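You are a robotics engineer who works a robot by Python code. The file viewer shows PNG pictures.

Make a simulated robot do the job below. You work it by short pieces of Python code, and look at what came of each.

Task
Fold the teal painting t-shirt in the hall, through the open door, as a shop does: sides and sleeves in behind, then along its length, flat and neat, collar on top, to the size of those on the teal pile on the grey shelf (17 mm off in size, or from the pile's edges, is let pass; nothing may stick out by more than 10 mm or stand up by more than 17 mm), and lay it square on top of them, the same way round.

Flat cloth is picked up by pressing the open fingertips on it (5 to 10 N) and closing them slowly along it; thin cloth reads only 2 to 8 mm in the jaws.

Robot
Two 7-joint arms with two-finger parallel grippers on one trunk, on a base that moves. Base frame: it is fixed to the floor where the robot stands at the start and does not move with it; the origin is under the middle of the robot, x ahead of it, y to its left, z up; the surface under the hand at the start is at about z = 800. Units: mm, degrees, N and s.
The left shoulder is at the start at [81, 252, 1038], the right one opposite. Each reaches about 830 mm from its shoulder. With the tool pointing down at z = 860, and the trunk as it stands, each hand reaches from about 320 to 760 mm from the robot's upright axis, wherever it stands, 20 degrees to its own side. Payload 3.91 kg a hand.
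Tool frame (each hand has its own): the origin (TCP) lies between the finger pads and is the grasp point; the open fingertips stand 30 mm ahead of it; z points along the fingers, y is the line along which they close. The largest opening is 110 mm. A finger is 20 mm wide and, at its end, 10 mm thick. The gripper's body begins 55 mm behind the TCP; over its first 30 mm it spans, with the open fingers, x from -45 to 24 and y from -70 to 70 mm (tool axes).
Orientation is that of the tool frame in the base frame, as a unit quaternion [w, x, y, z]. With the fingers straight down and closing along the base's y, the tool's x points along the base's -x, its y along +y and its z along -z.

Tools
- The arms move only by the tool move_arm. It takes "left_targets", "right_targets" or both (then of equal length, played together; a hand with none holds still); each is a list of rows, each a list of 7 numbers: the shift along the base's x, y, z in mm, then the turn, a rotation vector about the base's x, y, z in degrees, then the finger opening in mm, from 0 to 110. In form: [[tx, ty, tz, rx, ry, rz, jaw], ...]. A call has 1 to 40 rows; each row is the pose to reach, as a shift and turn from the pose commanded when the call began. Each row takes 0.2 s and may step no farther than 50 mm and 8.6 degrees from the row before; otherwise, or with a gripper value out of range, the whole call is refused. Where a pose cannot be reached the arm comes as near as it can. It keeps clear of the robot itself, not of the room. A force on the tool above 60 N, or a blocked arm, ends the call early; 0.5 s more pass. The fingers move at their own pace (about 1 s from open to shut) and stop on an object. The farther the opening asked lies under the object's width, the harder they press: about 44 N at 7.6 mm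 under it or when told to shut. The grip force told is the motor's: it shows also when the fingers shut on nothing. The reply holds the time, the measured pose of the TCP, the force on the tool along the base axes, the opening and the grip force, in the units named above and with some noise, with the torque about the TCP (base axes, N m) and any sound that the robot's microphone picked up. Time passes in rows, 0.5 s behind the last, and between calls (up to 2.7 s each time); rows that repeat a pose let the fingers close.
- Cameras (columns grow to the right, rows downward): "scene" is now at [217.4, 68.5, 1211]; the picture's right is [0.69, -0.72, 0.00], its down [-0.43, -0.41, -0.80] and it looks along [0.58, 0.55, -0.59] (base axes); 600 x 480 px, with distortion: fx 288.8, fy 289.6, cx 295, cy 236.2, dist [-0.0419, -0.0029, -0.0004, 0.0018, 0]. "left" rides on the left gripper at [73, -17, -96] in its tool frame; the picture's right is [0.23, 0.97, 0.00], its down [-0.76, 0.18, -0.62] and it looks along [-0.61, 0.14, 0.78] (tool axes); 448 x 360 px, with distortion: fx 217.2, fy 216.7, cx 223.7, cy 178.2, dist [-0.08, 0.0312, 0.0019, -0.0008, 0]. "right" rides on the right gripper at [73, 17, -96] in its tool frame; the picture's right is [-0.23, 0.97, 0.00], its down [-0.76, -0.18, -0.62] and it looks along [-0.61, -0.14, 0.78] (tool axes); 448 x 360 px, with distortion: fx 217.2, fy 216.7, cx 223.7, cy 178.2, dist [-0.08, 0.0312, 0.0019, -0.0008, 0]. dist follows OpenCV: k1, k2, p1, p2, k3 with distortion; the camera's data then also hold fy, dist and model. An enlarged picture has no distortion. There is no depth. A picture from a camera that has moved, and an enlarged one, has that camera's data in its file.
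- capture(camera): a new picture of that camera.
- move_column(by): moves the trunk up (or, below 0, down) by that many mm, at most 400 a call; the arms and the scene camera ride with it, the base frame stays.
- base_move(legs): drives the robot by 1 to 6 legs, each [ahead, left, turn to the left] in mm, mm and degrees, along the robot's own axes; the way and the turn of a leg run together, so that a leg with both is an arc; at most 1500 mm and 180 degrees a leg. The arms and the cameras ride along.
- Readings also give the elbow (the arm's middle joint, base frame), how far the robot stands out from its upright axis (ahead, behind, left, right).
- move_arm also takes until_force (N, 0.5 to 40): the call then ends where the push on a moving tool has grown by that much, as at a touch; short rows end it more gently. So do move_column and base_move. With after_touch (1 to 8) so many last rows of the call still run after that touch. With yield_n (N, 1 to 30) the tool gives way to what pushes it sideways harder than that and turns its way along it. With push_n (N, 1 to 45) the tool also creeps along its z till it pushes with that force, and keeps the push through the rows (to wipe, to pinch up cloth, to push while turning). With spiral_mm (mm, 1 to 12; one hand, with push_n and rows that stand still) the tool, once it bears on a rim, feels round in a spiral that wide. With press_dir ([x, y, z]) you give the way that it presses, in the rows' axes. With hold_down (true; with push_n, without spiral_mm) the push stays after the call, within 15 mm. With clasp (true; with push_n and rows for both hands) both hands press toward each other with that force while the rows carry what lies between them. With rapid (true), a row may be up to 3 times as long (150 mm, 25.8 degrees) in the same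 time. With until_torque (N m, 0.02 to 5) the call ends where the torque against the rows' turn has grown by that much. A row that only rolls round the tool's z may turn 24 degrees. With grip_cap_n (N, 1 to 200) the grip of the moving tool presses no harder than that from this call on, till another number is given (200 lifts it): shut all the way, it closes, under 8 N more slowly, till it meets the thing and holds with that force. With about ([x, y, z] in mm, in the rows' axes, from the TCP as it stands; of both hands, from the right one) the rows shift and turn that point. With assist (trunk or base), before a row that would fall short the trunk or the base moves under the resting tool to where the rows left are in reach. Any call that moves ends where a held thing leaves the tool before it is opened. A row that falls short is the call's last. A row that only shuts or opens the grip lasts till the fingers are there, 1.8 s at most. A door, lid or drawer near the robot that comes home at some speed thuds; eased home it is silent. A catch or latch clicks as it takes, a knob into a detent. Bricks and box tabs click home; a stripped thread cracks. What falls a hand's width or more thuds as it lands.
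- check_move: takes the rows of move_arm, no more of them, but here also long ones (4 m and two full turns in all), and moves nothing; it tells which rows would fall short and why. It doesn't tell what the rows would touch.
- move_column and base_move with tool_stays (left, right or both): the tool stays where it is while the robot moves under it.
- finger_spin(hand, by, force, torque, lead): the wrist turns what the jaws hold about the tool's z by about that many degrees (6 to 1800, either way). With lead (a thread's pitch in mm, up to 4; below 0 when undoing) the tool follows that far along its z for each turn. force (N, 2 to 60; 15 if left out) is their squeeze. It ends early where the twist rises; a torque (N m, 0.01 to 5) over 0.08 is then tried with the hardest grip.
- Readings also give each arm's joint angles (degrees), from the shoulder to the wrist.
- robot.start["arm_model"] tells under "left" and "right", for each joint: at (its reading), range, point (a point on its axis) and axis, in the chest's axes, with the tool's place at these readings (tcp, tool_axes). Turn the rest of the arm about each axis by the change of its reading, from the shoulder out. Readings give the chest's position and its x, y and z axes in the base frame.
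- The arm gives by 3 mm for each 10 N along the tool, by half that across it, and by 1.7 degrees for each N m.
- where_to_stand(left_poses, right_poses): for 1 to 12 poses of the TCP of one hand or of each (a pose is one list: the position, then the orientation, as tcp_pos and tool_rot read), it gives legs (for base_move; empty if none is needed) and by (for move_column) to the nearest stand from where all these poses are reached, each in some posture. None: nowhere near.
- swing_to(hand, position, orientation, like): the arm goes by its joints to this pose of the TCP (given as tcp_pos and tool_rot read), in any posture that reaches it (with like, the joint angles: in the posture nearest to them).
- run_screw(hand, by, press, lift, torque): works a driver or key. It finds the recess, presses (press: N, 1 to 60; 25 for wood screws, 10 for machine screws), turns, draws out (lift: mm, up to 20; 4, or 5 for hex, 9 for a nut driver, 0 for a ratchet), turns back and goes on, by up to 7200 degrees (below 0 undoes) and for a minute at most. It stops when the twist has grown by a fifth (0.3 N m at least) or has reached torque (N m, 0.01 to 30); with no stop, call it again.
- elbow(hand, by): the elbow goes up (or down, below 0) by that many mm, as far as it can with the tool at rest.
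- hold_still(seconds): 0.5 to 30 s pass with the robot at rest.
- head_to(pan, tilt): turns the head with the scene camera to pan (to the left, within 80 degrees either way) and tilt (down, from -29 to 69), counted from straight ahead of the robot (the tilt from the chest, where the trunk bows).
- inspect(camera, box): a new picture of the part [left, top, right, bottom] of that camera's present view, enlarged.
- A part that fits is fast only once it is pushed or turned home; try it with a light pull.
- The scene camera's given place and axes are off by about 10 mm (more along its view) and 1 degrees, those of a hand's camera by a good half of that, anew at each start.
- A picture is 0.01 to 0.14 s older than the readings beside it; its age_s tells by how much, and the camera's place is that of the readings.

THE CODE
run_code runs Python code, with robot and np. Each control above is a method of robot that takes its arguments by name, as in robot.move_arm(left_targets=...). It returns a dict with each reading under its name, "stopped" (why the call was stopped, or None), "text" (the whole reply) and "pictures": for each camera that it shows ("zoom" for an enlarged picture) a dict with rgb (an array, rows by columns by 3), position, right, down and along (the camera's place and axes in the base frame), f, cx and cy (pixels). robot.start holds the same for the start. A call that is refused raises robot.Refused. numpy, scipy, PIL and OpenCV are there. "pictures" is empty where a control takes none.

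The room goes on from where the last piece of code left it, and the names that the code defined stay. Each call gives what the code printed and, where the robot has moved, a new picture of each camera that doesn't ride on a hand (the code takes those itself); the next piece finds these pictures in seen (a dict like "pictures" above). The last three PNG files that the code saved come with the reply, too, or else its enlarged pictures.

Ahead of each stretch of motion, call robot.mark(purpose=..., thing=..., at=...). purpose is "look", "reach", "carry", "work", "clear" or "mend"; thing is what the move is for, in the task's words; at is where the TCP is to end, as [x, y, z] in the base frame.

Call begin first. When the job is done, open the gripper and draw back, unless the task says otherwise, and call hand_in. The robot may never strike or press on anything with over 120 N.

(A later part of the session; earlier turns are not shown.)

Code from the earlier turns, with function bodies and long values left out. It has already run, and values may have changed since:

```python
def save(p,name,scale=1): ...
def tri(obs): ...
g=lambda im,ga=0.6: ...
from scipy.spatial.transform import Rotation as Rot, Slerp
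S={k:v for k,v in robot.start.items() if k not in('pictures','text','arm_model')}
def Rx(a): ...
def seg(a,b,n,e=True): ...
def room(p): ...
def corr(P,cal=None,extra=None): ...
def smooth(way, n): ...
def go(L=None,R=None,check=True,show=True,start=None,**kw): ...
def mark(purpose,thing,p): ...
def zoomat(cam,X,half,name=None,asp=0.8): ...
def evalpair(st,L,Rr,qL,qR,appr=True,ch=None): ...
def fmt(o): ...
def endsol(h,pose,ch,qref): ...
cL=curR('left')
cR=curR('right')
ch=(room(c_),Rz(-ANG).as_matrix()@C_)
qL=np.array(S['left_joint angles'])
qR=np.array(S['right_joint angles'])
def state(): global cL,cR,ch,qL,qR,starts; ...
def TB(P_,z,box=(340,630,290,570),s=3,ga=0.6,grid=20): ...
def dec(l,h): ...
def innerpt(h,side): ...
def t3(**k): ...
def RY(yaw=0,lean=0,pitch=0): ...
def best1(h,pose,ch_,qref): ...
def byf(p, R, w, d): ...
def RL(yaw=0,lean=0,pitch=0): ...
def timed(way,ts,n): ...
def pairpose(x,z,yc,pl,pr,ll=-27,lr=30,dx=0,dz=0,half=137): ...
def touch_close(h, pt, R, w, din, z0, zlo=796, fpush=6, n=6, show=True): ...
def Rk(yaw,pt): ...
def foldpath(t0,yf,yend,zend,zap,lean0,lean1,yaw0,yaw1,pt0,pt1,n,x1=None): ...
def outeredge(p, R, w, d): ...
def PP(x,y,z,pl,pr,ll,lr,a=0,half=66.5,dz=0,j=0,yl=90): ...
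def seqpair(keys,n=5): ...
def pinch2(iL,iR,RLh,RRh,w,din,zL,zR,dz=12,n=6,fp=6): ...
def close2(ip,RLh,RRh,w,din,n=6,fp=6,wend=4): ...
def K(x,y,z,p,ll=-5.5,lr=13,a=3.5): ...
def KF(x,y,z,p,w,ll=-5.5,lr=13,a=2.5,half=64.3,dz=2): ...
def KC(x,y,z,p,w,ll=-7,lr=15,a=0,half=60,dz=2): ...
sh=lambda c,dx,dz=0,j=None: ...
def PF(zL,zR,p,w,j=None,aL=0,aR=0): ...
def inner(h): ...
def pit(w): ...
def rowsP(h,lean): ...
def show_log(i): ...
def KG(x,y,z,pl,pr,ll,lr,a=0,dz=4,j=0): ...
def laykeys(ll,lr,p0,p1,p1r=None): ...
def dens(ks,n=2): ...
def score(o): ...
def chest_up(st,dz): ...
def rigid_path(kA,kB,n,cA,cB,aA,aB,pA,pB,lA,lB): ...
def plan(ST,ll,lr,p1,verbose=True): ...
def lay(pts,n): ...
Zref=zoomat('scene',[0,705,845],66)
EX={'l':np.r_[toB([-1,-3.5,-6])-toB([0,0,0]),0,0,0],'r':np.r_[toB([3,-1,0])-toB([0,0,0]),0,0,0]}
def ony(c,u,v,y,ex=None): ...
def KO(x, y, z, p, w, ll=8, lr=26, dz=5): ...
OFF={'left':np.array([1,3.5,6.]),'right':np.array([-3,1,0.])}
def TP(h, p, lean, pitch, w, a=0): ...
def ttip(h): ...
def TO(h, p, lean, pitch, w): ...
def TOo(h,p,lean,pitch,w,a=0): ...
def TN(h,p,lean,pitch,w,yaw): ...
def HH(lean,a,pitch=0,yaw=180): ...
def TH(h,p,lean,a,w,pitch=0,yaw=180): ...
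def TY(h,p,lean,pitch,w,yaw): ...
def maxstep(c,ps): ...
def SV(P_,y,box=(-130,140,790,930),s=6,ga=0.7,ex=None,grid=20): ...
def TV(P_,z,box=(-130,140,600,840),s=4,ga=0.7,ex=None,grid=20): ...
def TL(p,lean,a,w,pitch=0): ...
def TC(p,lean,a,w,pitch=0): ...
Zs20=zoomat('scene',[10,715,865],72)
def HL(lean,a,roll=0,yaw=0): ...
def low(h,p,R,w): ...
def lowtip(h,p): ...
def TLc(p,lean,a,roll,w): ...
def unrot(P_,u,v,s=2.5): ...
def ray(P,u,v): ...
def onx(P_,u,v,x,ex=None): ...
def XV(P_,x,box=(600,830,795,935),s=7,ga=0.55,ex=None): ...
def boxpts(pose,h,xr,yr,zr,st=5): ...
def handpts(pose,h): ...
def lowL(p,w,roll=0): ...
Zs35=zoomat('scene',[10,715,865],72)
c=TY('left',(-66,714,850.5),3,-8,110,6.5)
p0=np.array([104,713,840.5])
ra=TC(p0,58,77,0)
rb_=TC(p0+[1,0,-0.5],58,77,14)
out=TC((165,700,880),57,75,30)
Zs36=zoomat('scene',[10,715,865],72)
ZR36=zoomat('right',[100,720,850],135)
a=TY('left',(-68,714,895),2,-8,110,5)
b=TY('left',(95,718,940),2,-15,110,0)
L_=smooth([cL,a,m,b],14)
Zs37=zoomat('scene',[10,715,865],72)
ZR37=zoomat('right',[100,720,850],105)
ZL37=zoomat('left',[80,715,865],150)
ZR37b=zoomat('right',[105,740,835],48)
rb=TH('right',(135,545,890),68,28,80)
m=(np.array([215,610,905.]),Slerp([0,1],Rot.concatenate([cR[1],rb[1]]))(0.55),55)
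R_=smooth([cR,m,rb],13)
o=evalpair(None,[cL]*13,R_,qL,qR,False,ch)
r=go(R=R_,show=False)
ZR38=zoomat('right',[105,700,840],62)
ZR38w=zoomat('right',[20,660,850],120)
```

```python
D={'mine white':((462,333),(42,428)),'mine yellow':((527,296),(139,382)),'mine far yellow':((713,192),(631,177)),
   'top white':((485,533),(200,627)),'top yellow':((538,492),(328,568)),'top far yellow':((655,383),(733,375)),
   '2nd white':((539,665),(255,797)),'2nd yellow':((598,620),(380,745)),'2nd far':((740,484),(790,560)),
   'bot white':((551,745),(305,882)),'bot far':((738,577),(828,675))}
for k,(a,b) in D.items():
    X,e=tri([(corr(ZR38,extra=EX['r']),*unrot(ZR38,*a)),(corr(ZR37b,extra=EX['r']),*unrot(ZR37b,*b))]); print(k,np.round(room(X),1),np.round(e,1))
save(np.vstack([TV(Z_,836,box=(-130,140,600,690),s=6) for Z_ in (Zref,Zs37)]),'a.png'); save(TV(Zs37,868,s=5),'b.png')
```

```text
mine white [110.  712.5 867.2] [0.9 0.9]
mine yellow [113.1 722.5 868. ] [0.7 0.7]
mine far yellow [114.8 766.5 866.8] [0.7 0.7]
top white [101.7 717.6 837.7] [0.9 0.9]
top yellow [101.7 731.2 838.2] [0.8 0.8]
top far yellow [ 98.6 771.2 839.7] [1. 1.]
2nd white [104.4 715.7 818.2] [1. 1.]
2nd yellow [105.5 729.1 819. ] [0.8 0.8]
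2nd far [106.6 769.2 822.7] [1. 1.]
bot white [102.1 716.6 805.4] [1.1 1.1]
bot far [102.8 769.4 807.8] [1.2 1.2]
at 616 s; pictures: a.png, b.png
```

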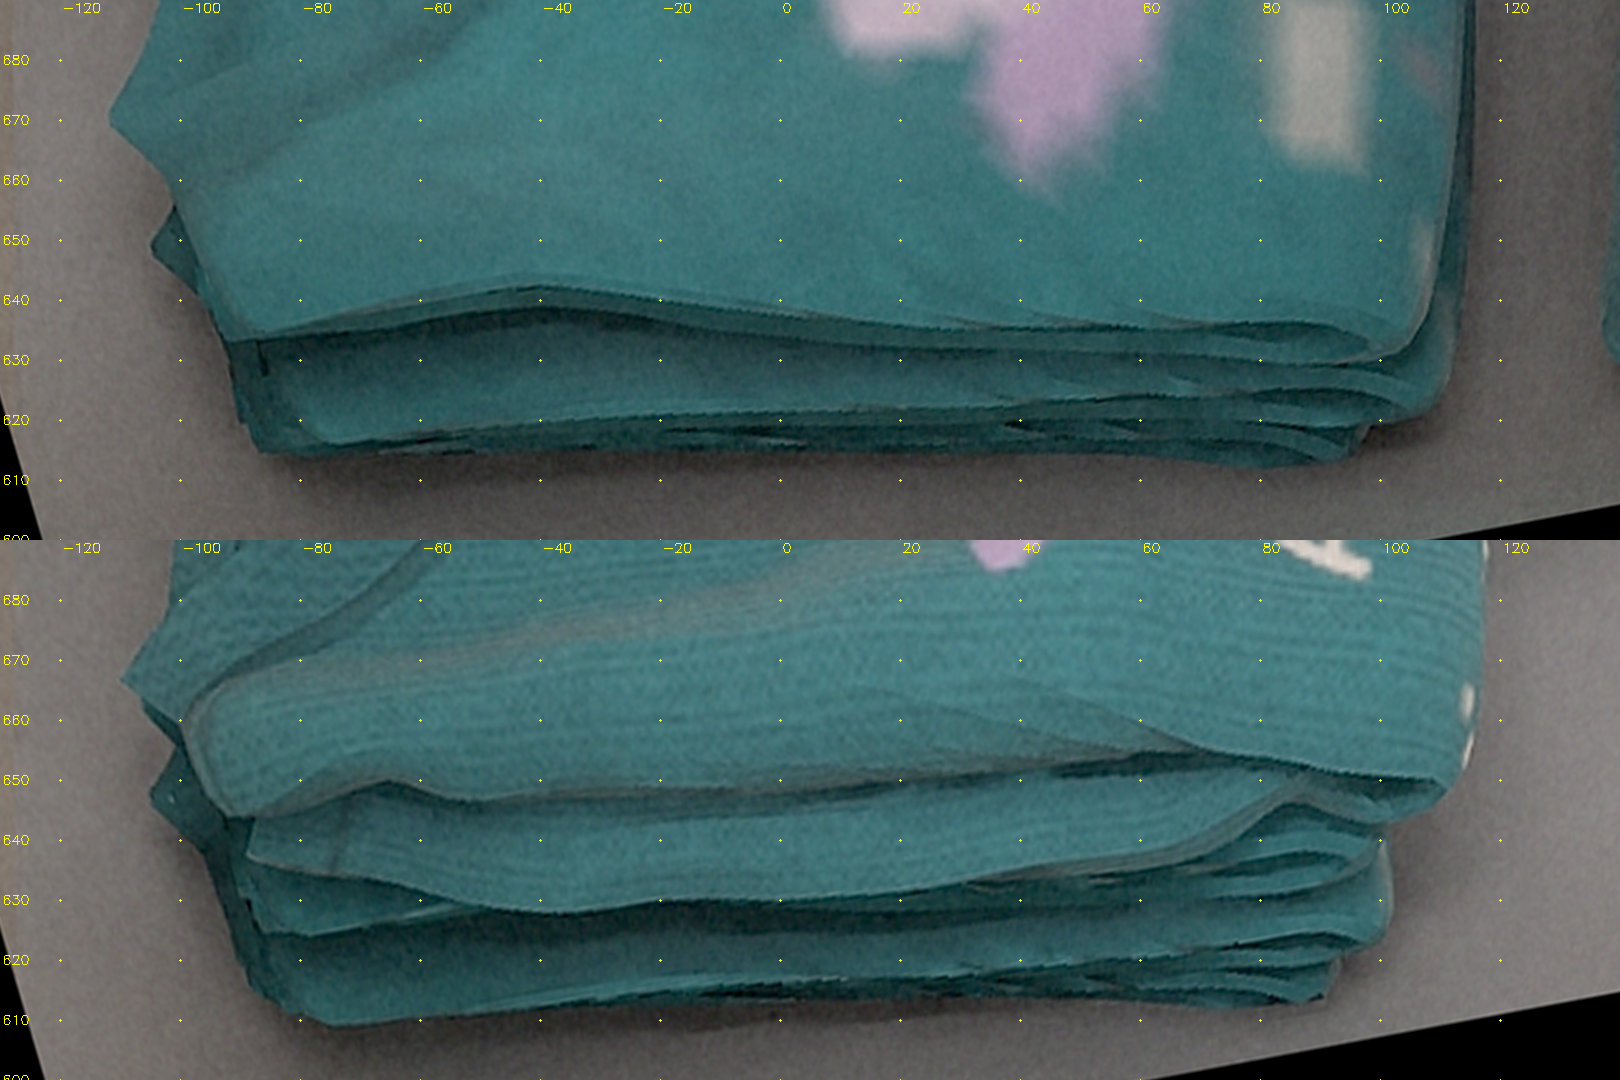

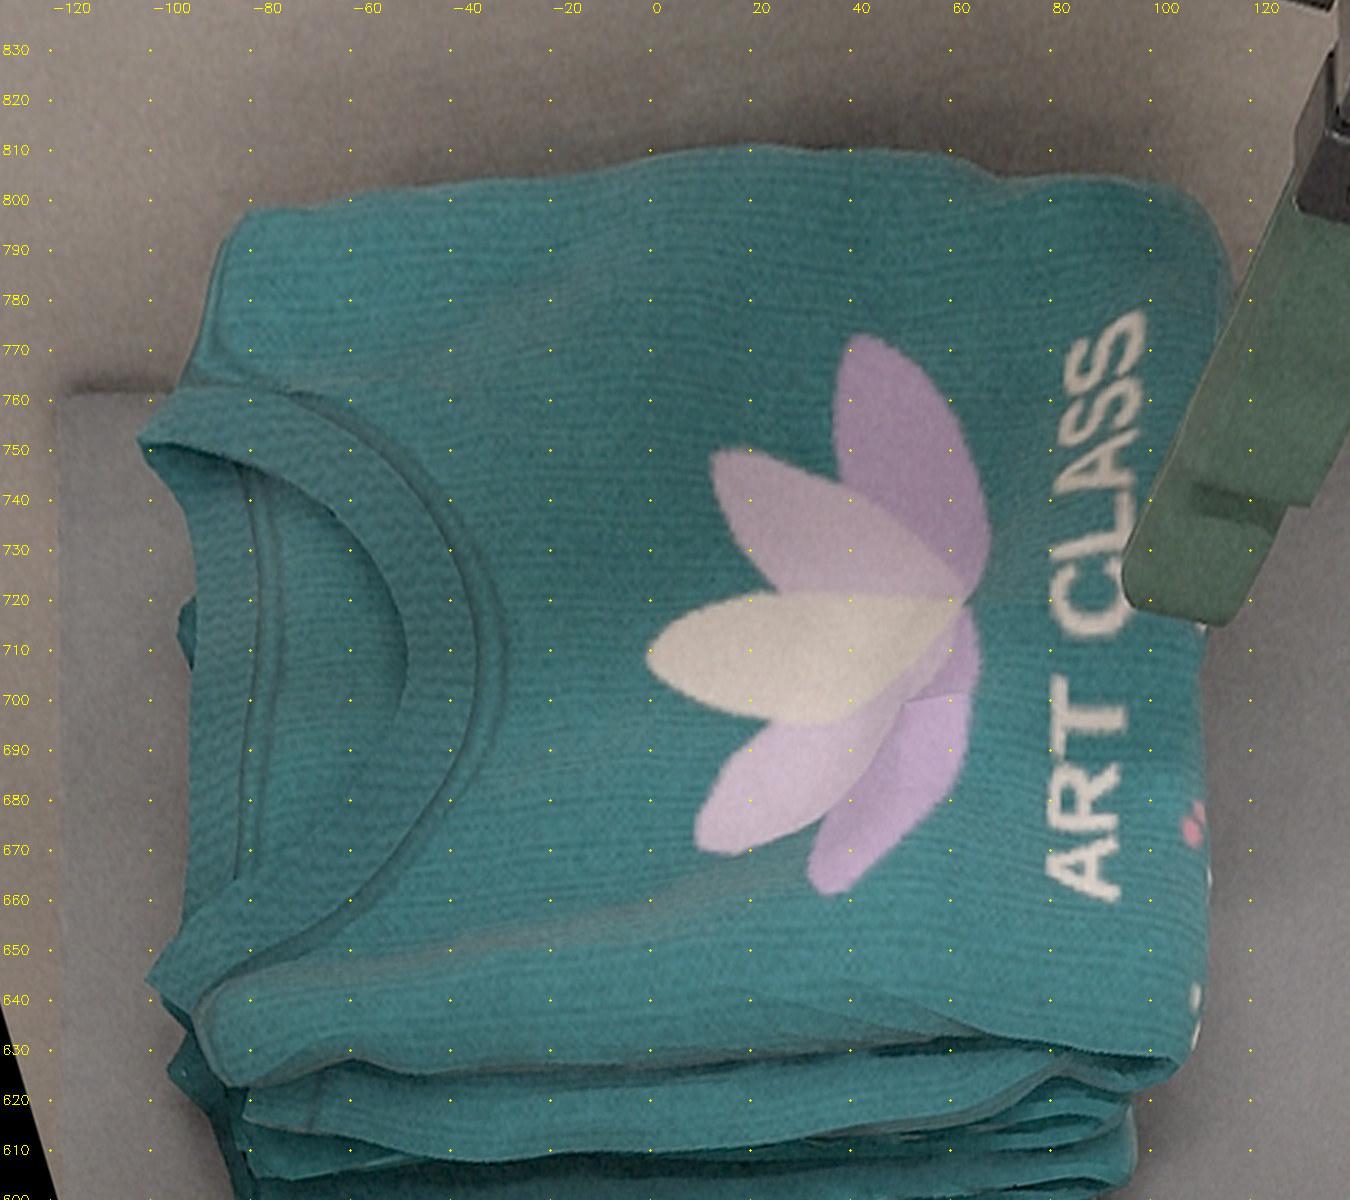

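```python
state()
a=TY('left',(132,719,895),2,-9,110,0); b=TY('left',(132,719,850),2,-7,110,1); c=TY('left',(114,719,850),2,-7,110,1.5)
L1_=smooth([cL,a,b],9); L2_=seg(b,c,6)
o=evalpair(None,L1_+L2_,[cR]*15,qL,qR,False,ch); print(fmt(o),maxstep(cL,L1_+L2_))
print([tuple(np.round(p[0]+p[1].apply([0,0,30])-OFF['left']).astype(int).tolist()) for p in L1_])
assert o['pair']>10 and o['left']['wall']>15 and o['left']['jm']>5 and o['left']['err']<1
mark('work','teal t-shirt (square its fold on the pile)',c[0])
r=go(L=L1_+L2_,show=False); state(); print(r['stopped'],ttip('left'),S['left_wrist_force'])
Zs39=zoomat('scene',[10,715,865],72); ZR39=zoomat('right',[105,700,850],75); ZL39=zoomat('left',[90,715,865],220)
save(np.rot90(g(ZR39['rgb'],0.55),-1).copy(),'a.png',2.5); save(TV(Zs39,868,s=4),'b.png'); save(TV(ZL39,866,ex=EX['l'],s=4,box=(-60,160,600,840)),'c.png')
```

```text
l err 0 jm 15 wall 36 furn 154 body 152 | r err 0 jm 13 wall 191 furn 104 body 132 | pair 116 (np.float64(13.335296223411904), np.float64(1.4787674239340816))
[(102, 718, 934), (112, 719, 927), (121, 719, 917), (129, 719, 906), (132, 719, 893), (132, 719, 880), (132, 719, 868), (132, 719, 858), (132, 719, 850)]
  left err 0.2 wall 52 furn 154 jm 15 q [103.  -2. -93.  45.  80. -87. -29.] elbow [-103.  533. 1122.]
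None [113.7 719.1 850.5] [0.0, -0.3, 0.4]
at 619 s; pictures: scene, a.png, b.png, c.png
```

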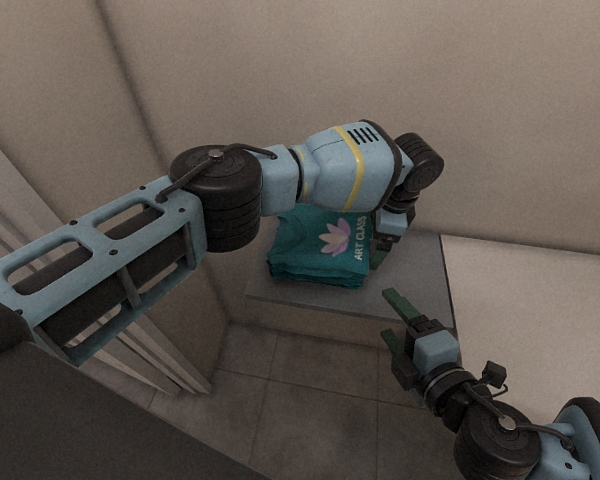

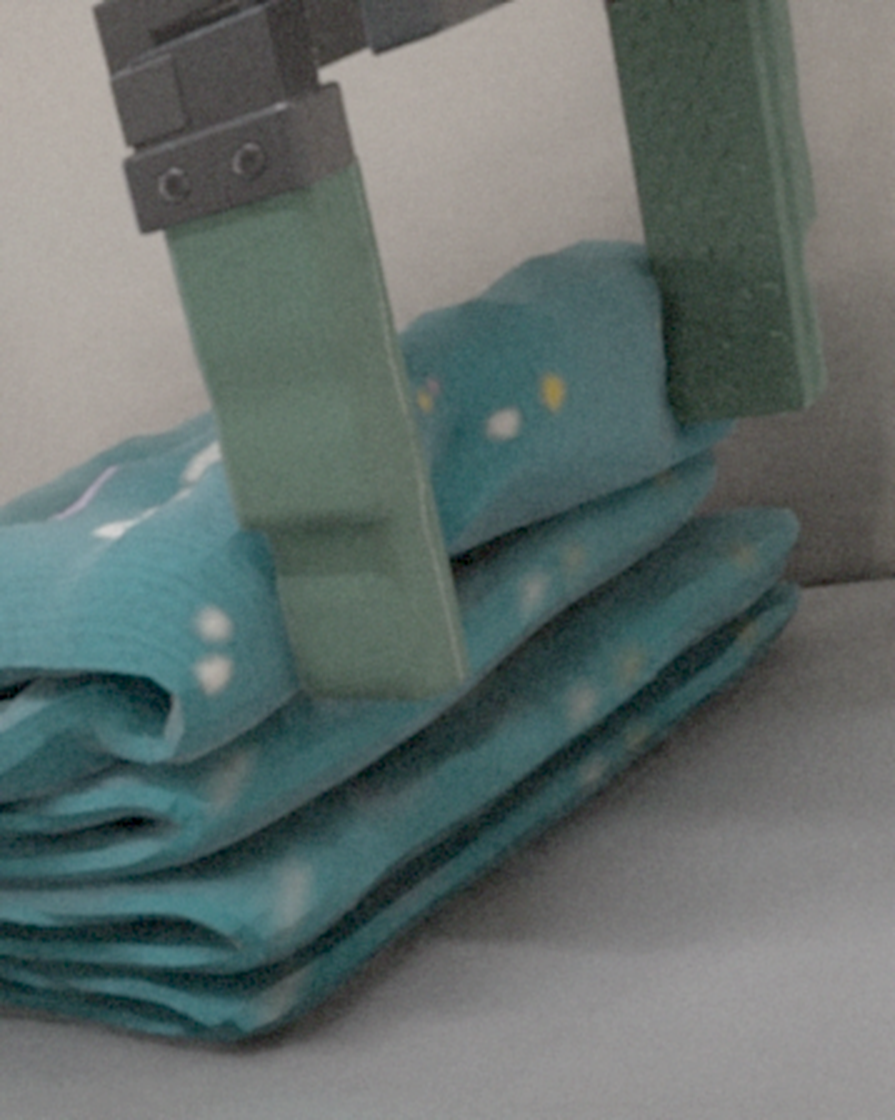

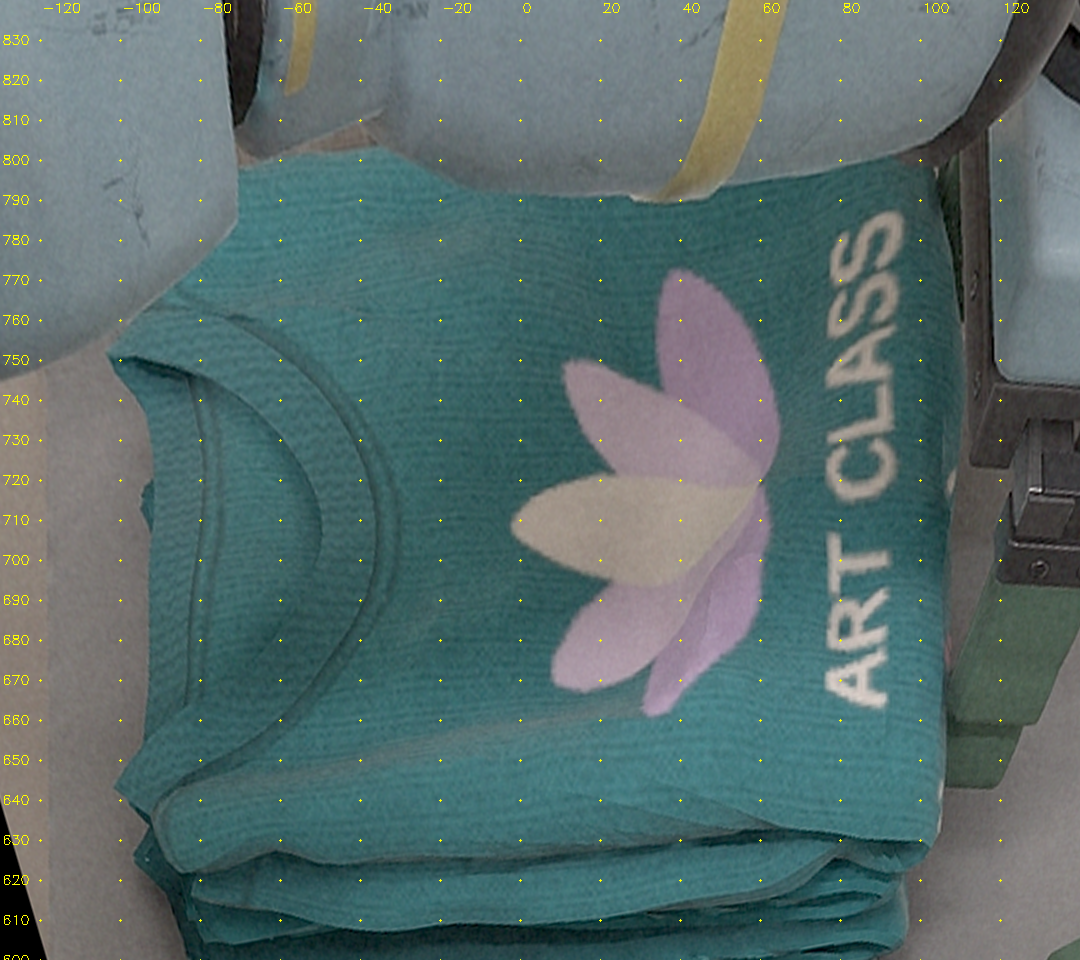

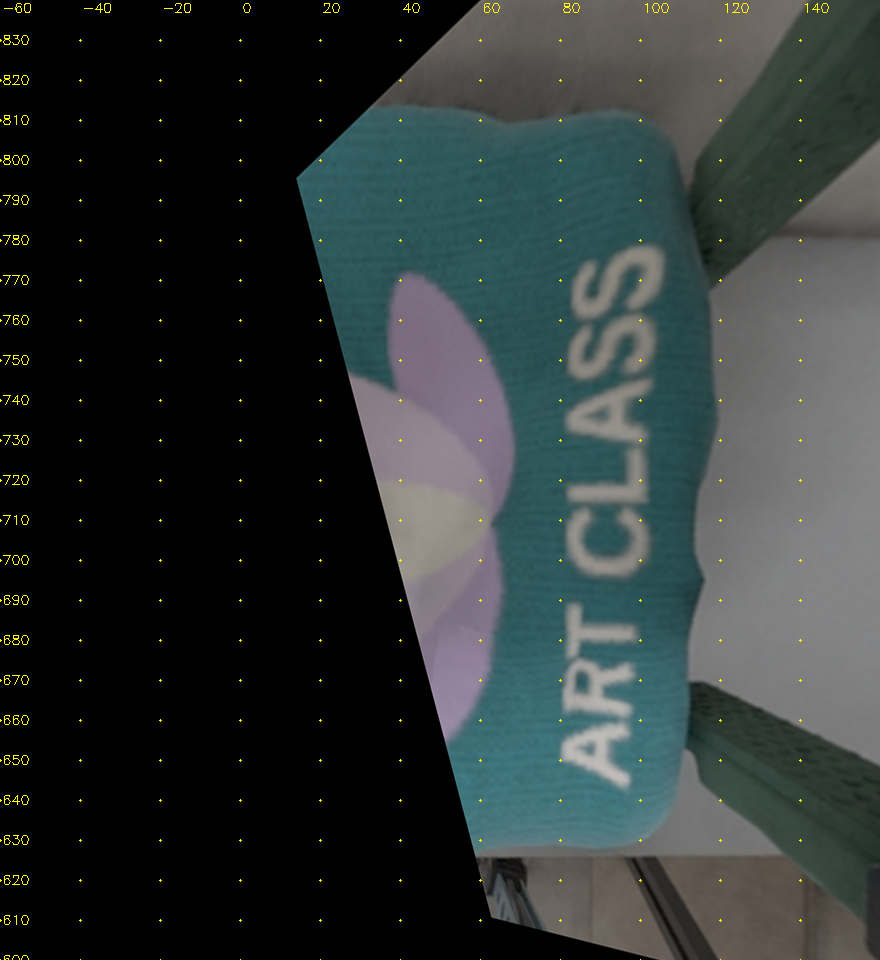

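```python
state()
a=TY('left',(130,719,856),2,-8,110,1); b=TY('left',(128,719,905),2,-10,105,0); c=TY('left',(72,717,918),2,-12,70,0)
L_=smooth([cL,a,b,c],12)
o=evalpair(None,L_,[cR]*12,qL,qR,False,ch); print(fmt(o),maxstep(cL,L_))
assert o['pair']>10 and o['left']['wall']>15 and o['left']['jm']>5 and o['left']['err']<1
mark('reach','teal t-shirt (bulge behind its fold)',c[0])
r=go(L=L_,show=False); state(); print(r['stopped'],ttip('left'),S['left_wrist_force'])
Zs40=zoomat('scene',[10,715,865],72); ZR40=zoomat('right',[90,700,855],75); ZL40=zoomat('left',[70,715,865],170)
save(np.rot90(g(ZR40['rgb'],0.55),-1).copy(),'a.png',2.5); save(TV(Zs40,868,s=4),'b.png'); save(TV(ZL40,868,ex=EX['l'],s=4,box=(-60,160,600,840)),'c.png'); print(np.round(room(np.array(ZL40['position']))))
```

```text
l err 0 jm 16 wall 36 furn 156 body 153 | r err 0 jm 13 wall 191 furn 103 body 132 | pair 116 (np.float64(15.999910341509317), np.float64(0.6068686895232785))
  left err 0.3 wall 52 furn 156 jm 16 q [111.   5. -94.  56.  83. -95. -27.] elbow [-142.  548. 1162.]
None [ 72.3 717.1 917.3] [-0.1, -0.3, 0.5]
[  27.  700. 1060.]
at 622 s; pictures: scene, a.png, b.png, c.png
```

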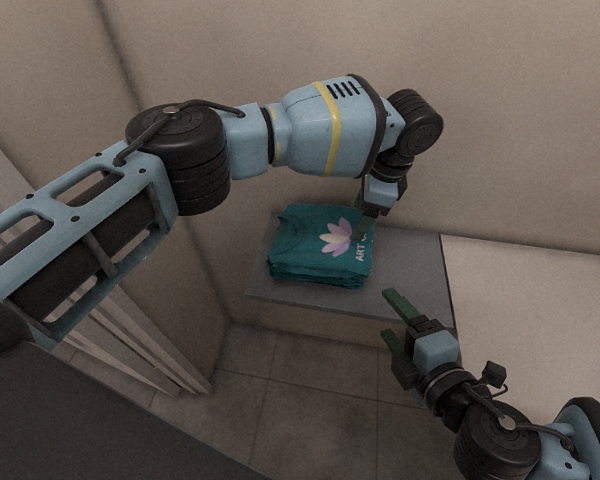

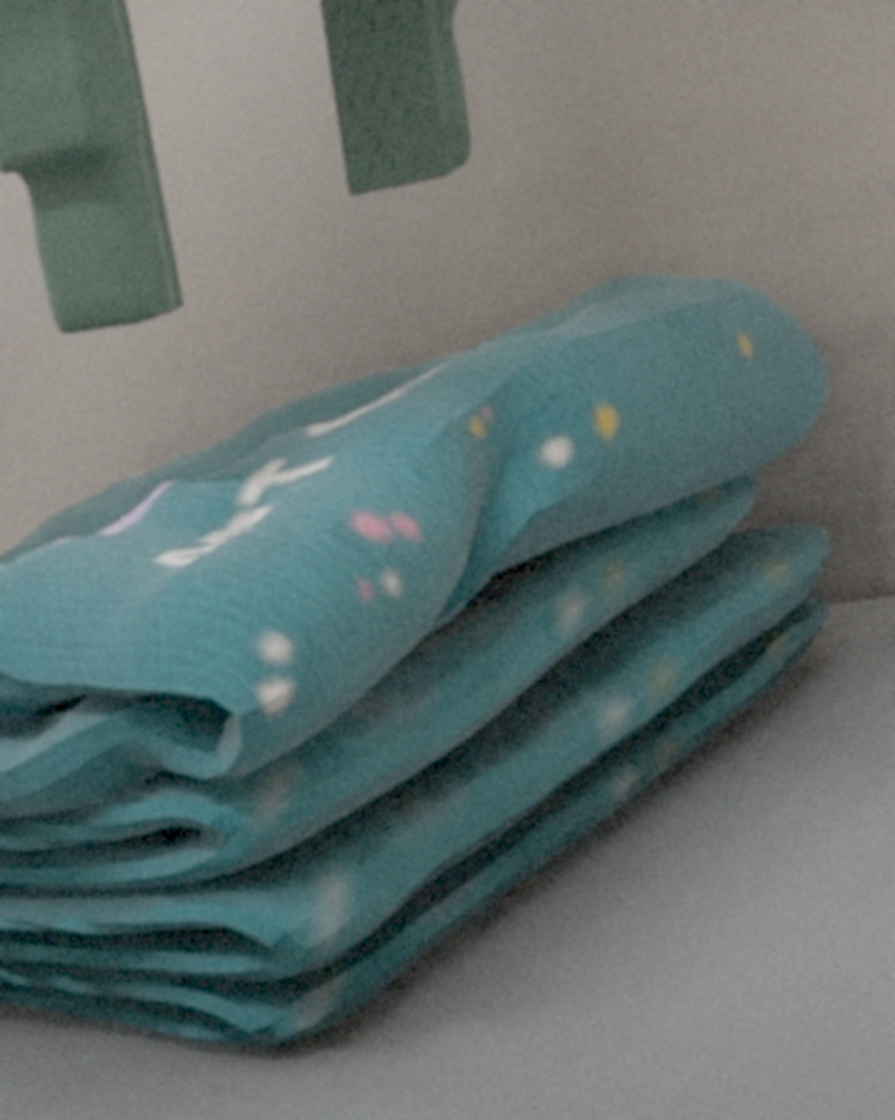

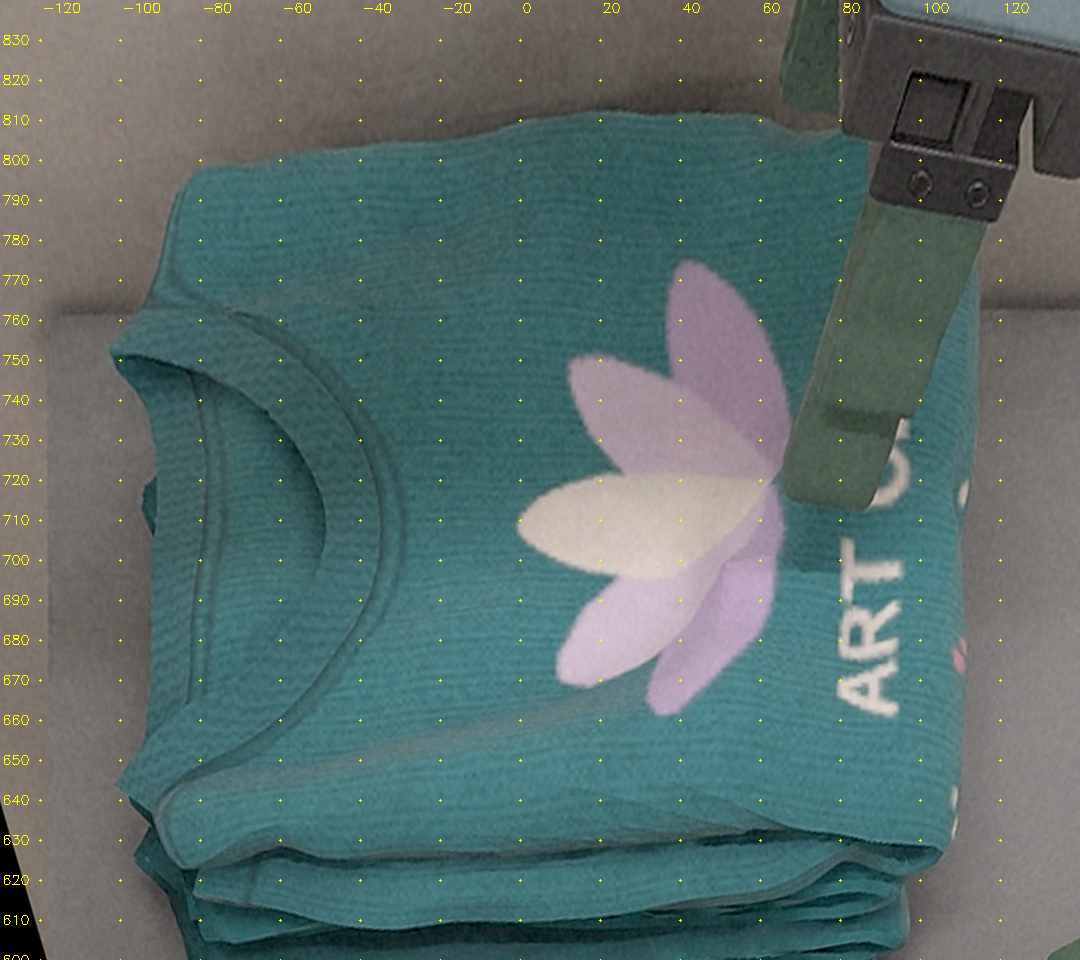

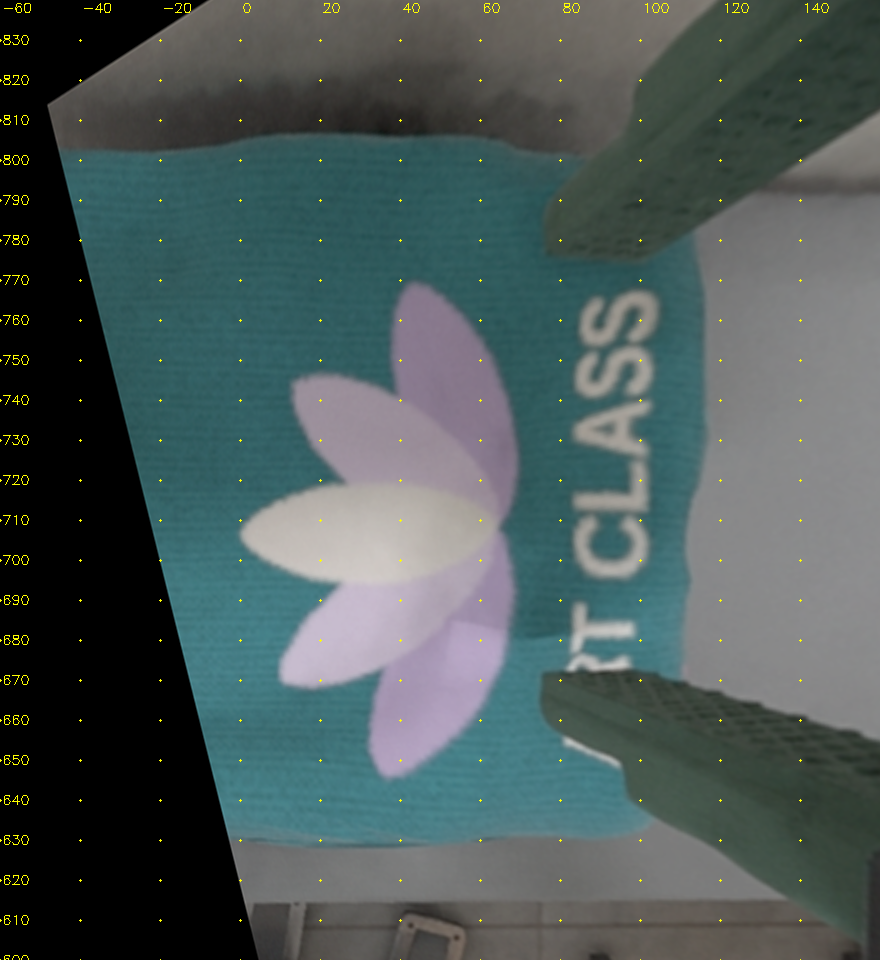

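```python
state()
a=TY('left',(64,693,895),2,-10,42,0); b=TY('left',(64,693,846),2,-10,42,0)
mark('work','teal t-shirt (press it flat)',b[0])
r=go(L=seg(cL,a,4),show=False); state()
r=go(L=seg(cL,b,7,False),show=False,until_force=6); state(); print(r['stopped'],ttip('left'),S['left_wrist_force'])
Zs41=zoomat('scene',[10,715,865],72); ZR41=zoomat('right',[70,690,850],90)
a=TY('left',(64,693,900),2,-10,42,0); c=TY('left',(78,725,922),2,-12,60,0)
r=go(L=smooth([cL,a,c],8),show=False); state(); print(r['stopped'],ttip('left'))
Zs42=zoomat('scene',[10,715,865],72); ZR42=zoomat('right',[70,690,850],90); ZL42=zoomat('left',[70,715,865],170)
save(np.hstack([np.rot90(g(Z_['rgb'],0.55),-1) for Z_ in (ZR41,ZR42)]).copy(),'a.png',2.5); save(TV(Zs42,868,s=4),'b.png'); save(TV(ZL42,868,ex=EX['l'],s=4,box=(-60,160,600,840)),'c.png'); print(np.round(room(np.array(ZL42['position']))))
```

```text
left err 0.1 wall 59 furn 193 jm 20 q [108.  10. -94.  67.  82. -93. -21.] elbow [-172.  553. 1149.]
  left err 0.1 wall 78 furn 147 jm 22 q [104.   9. -95.  65.  79. -89. -21.] elbow [-167.  549. 1122.]
None [ 64.8 693.6 847.3] [0.3, -0.1, 3.9]
  left err 0.2 wall 46 furn 157 jm 20 q [111.   2. -94.  52.  83. -95. -29.] elbow [-128.  545. 1164.]
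None [ 77.6 724.4 921.2]
[  32.  708. 1064.]
at 629 s; pictures: scene, a.png, b.png, c.png
```

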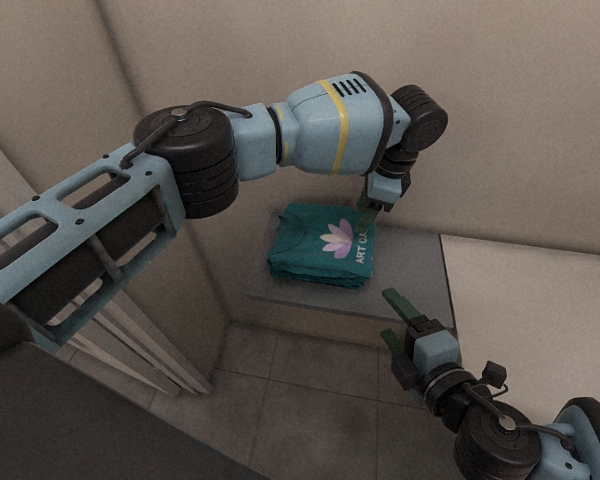

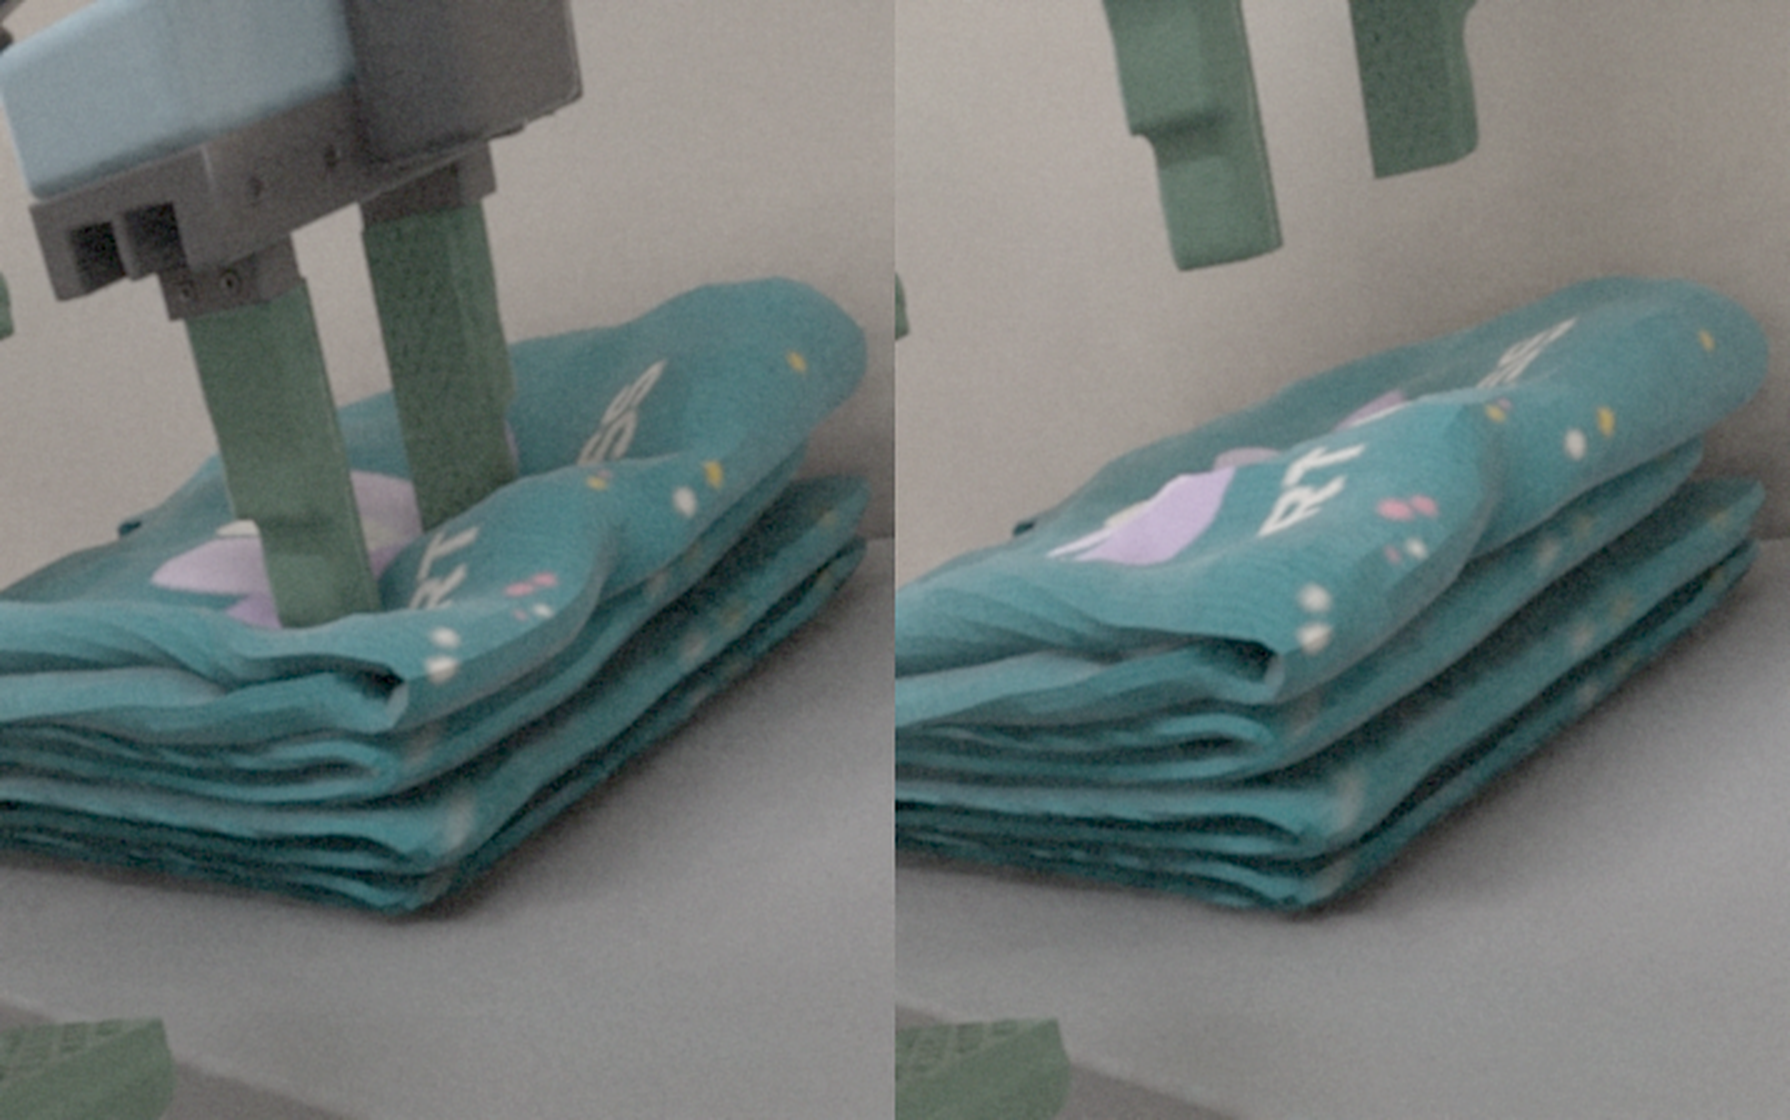

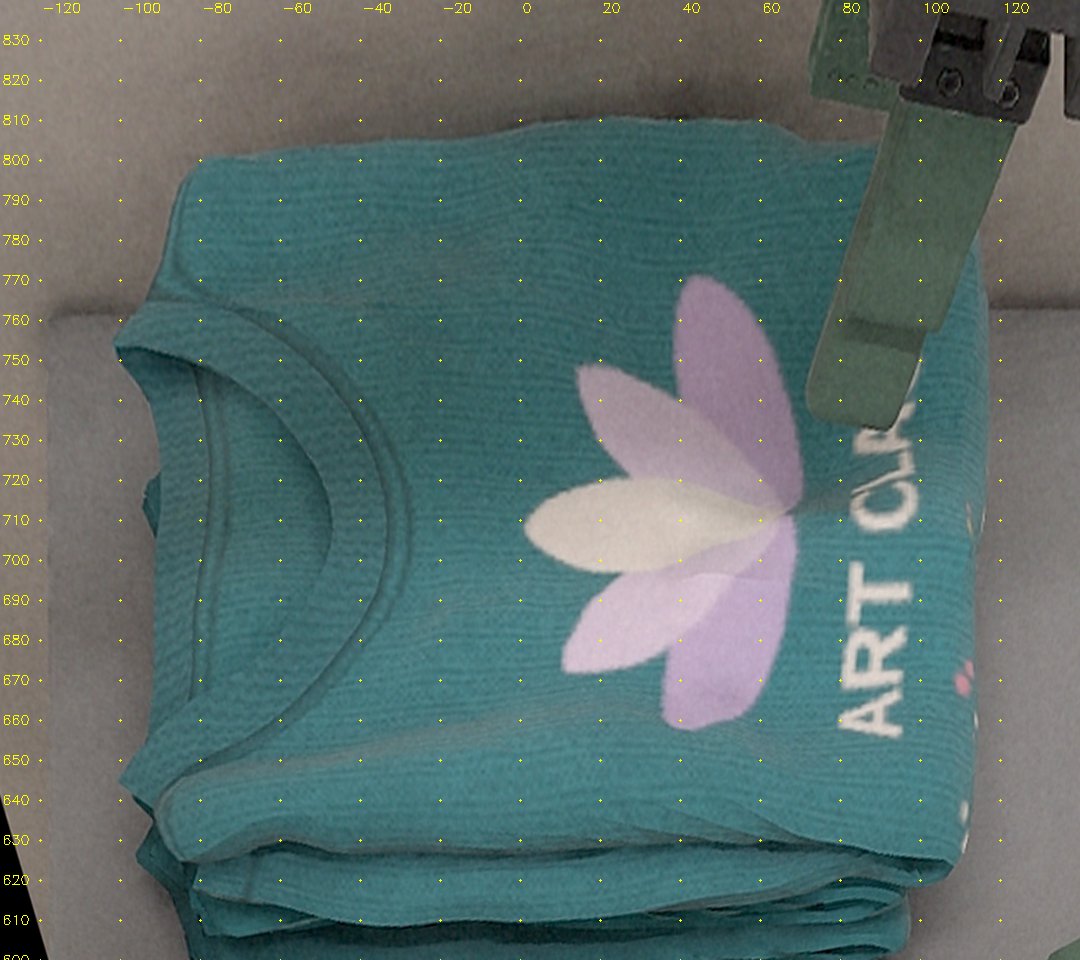

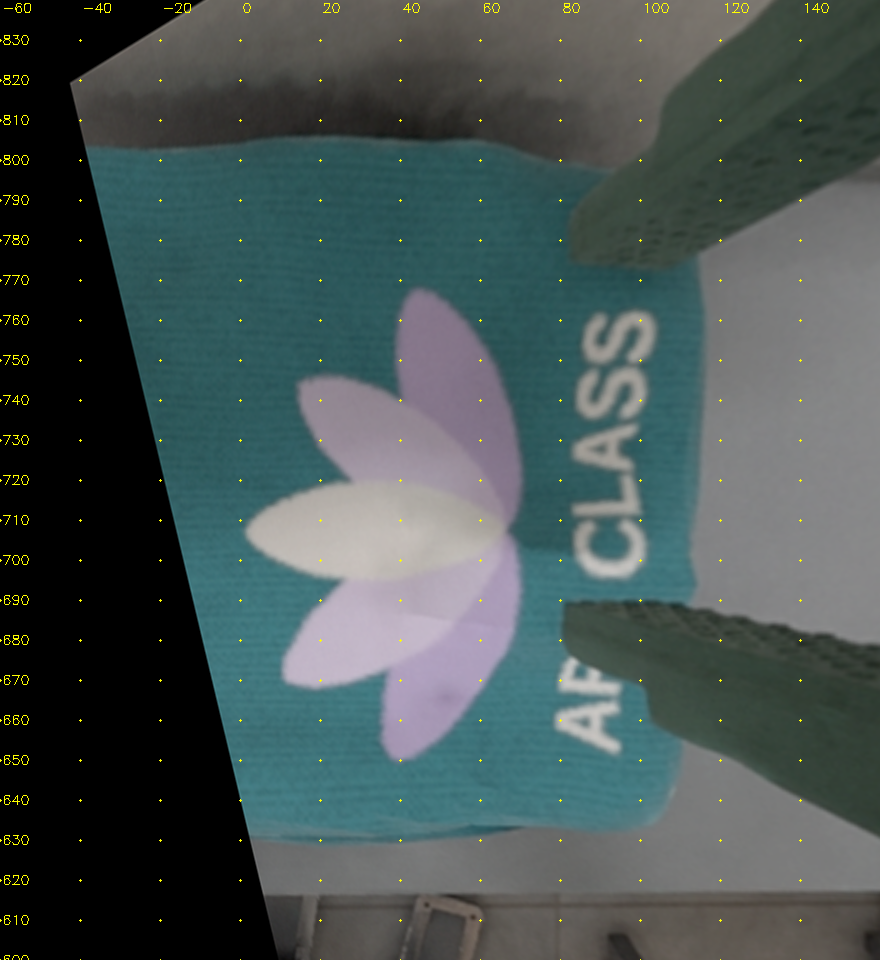

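```python
ZR43=zoomat('right',[105,700,840],62)
save(np.hstack([np.rot90(g(Z_['rgb'],0.55),-1) for Z_ in (ZR38,ZR43)]).copy(),'a.png',2.5)
ZR43w=zoomat('right',[20,660,850],120); save(SV(ZR43w,632),'b.png')
save(np.vstack([TV(Z_,836,box=(-130,140,600,690),s=6) for Z_ in (Zs37,Zs42)]),'c.png')
```

```text
at 629 s; pictures: a.png, b.png, c.png
```

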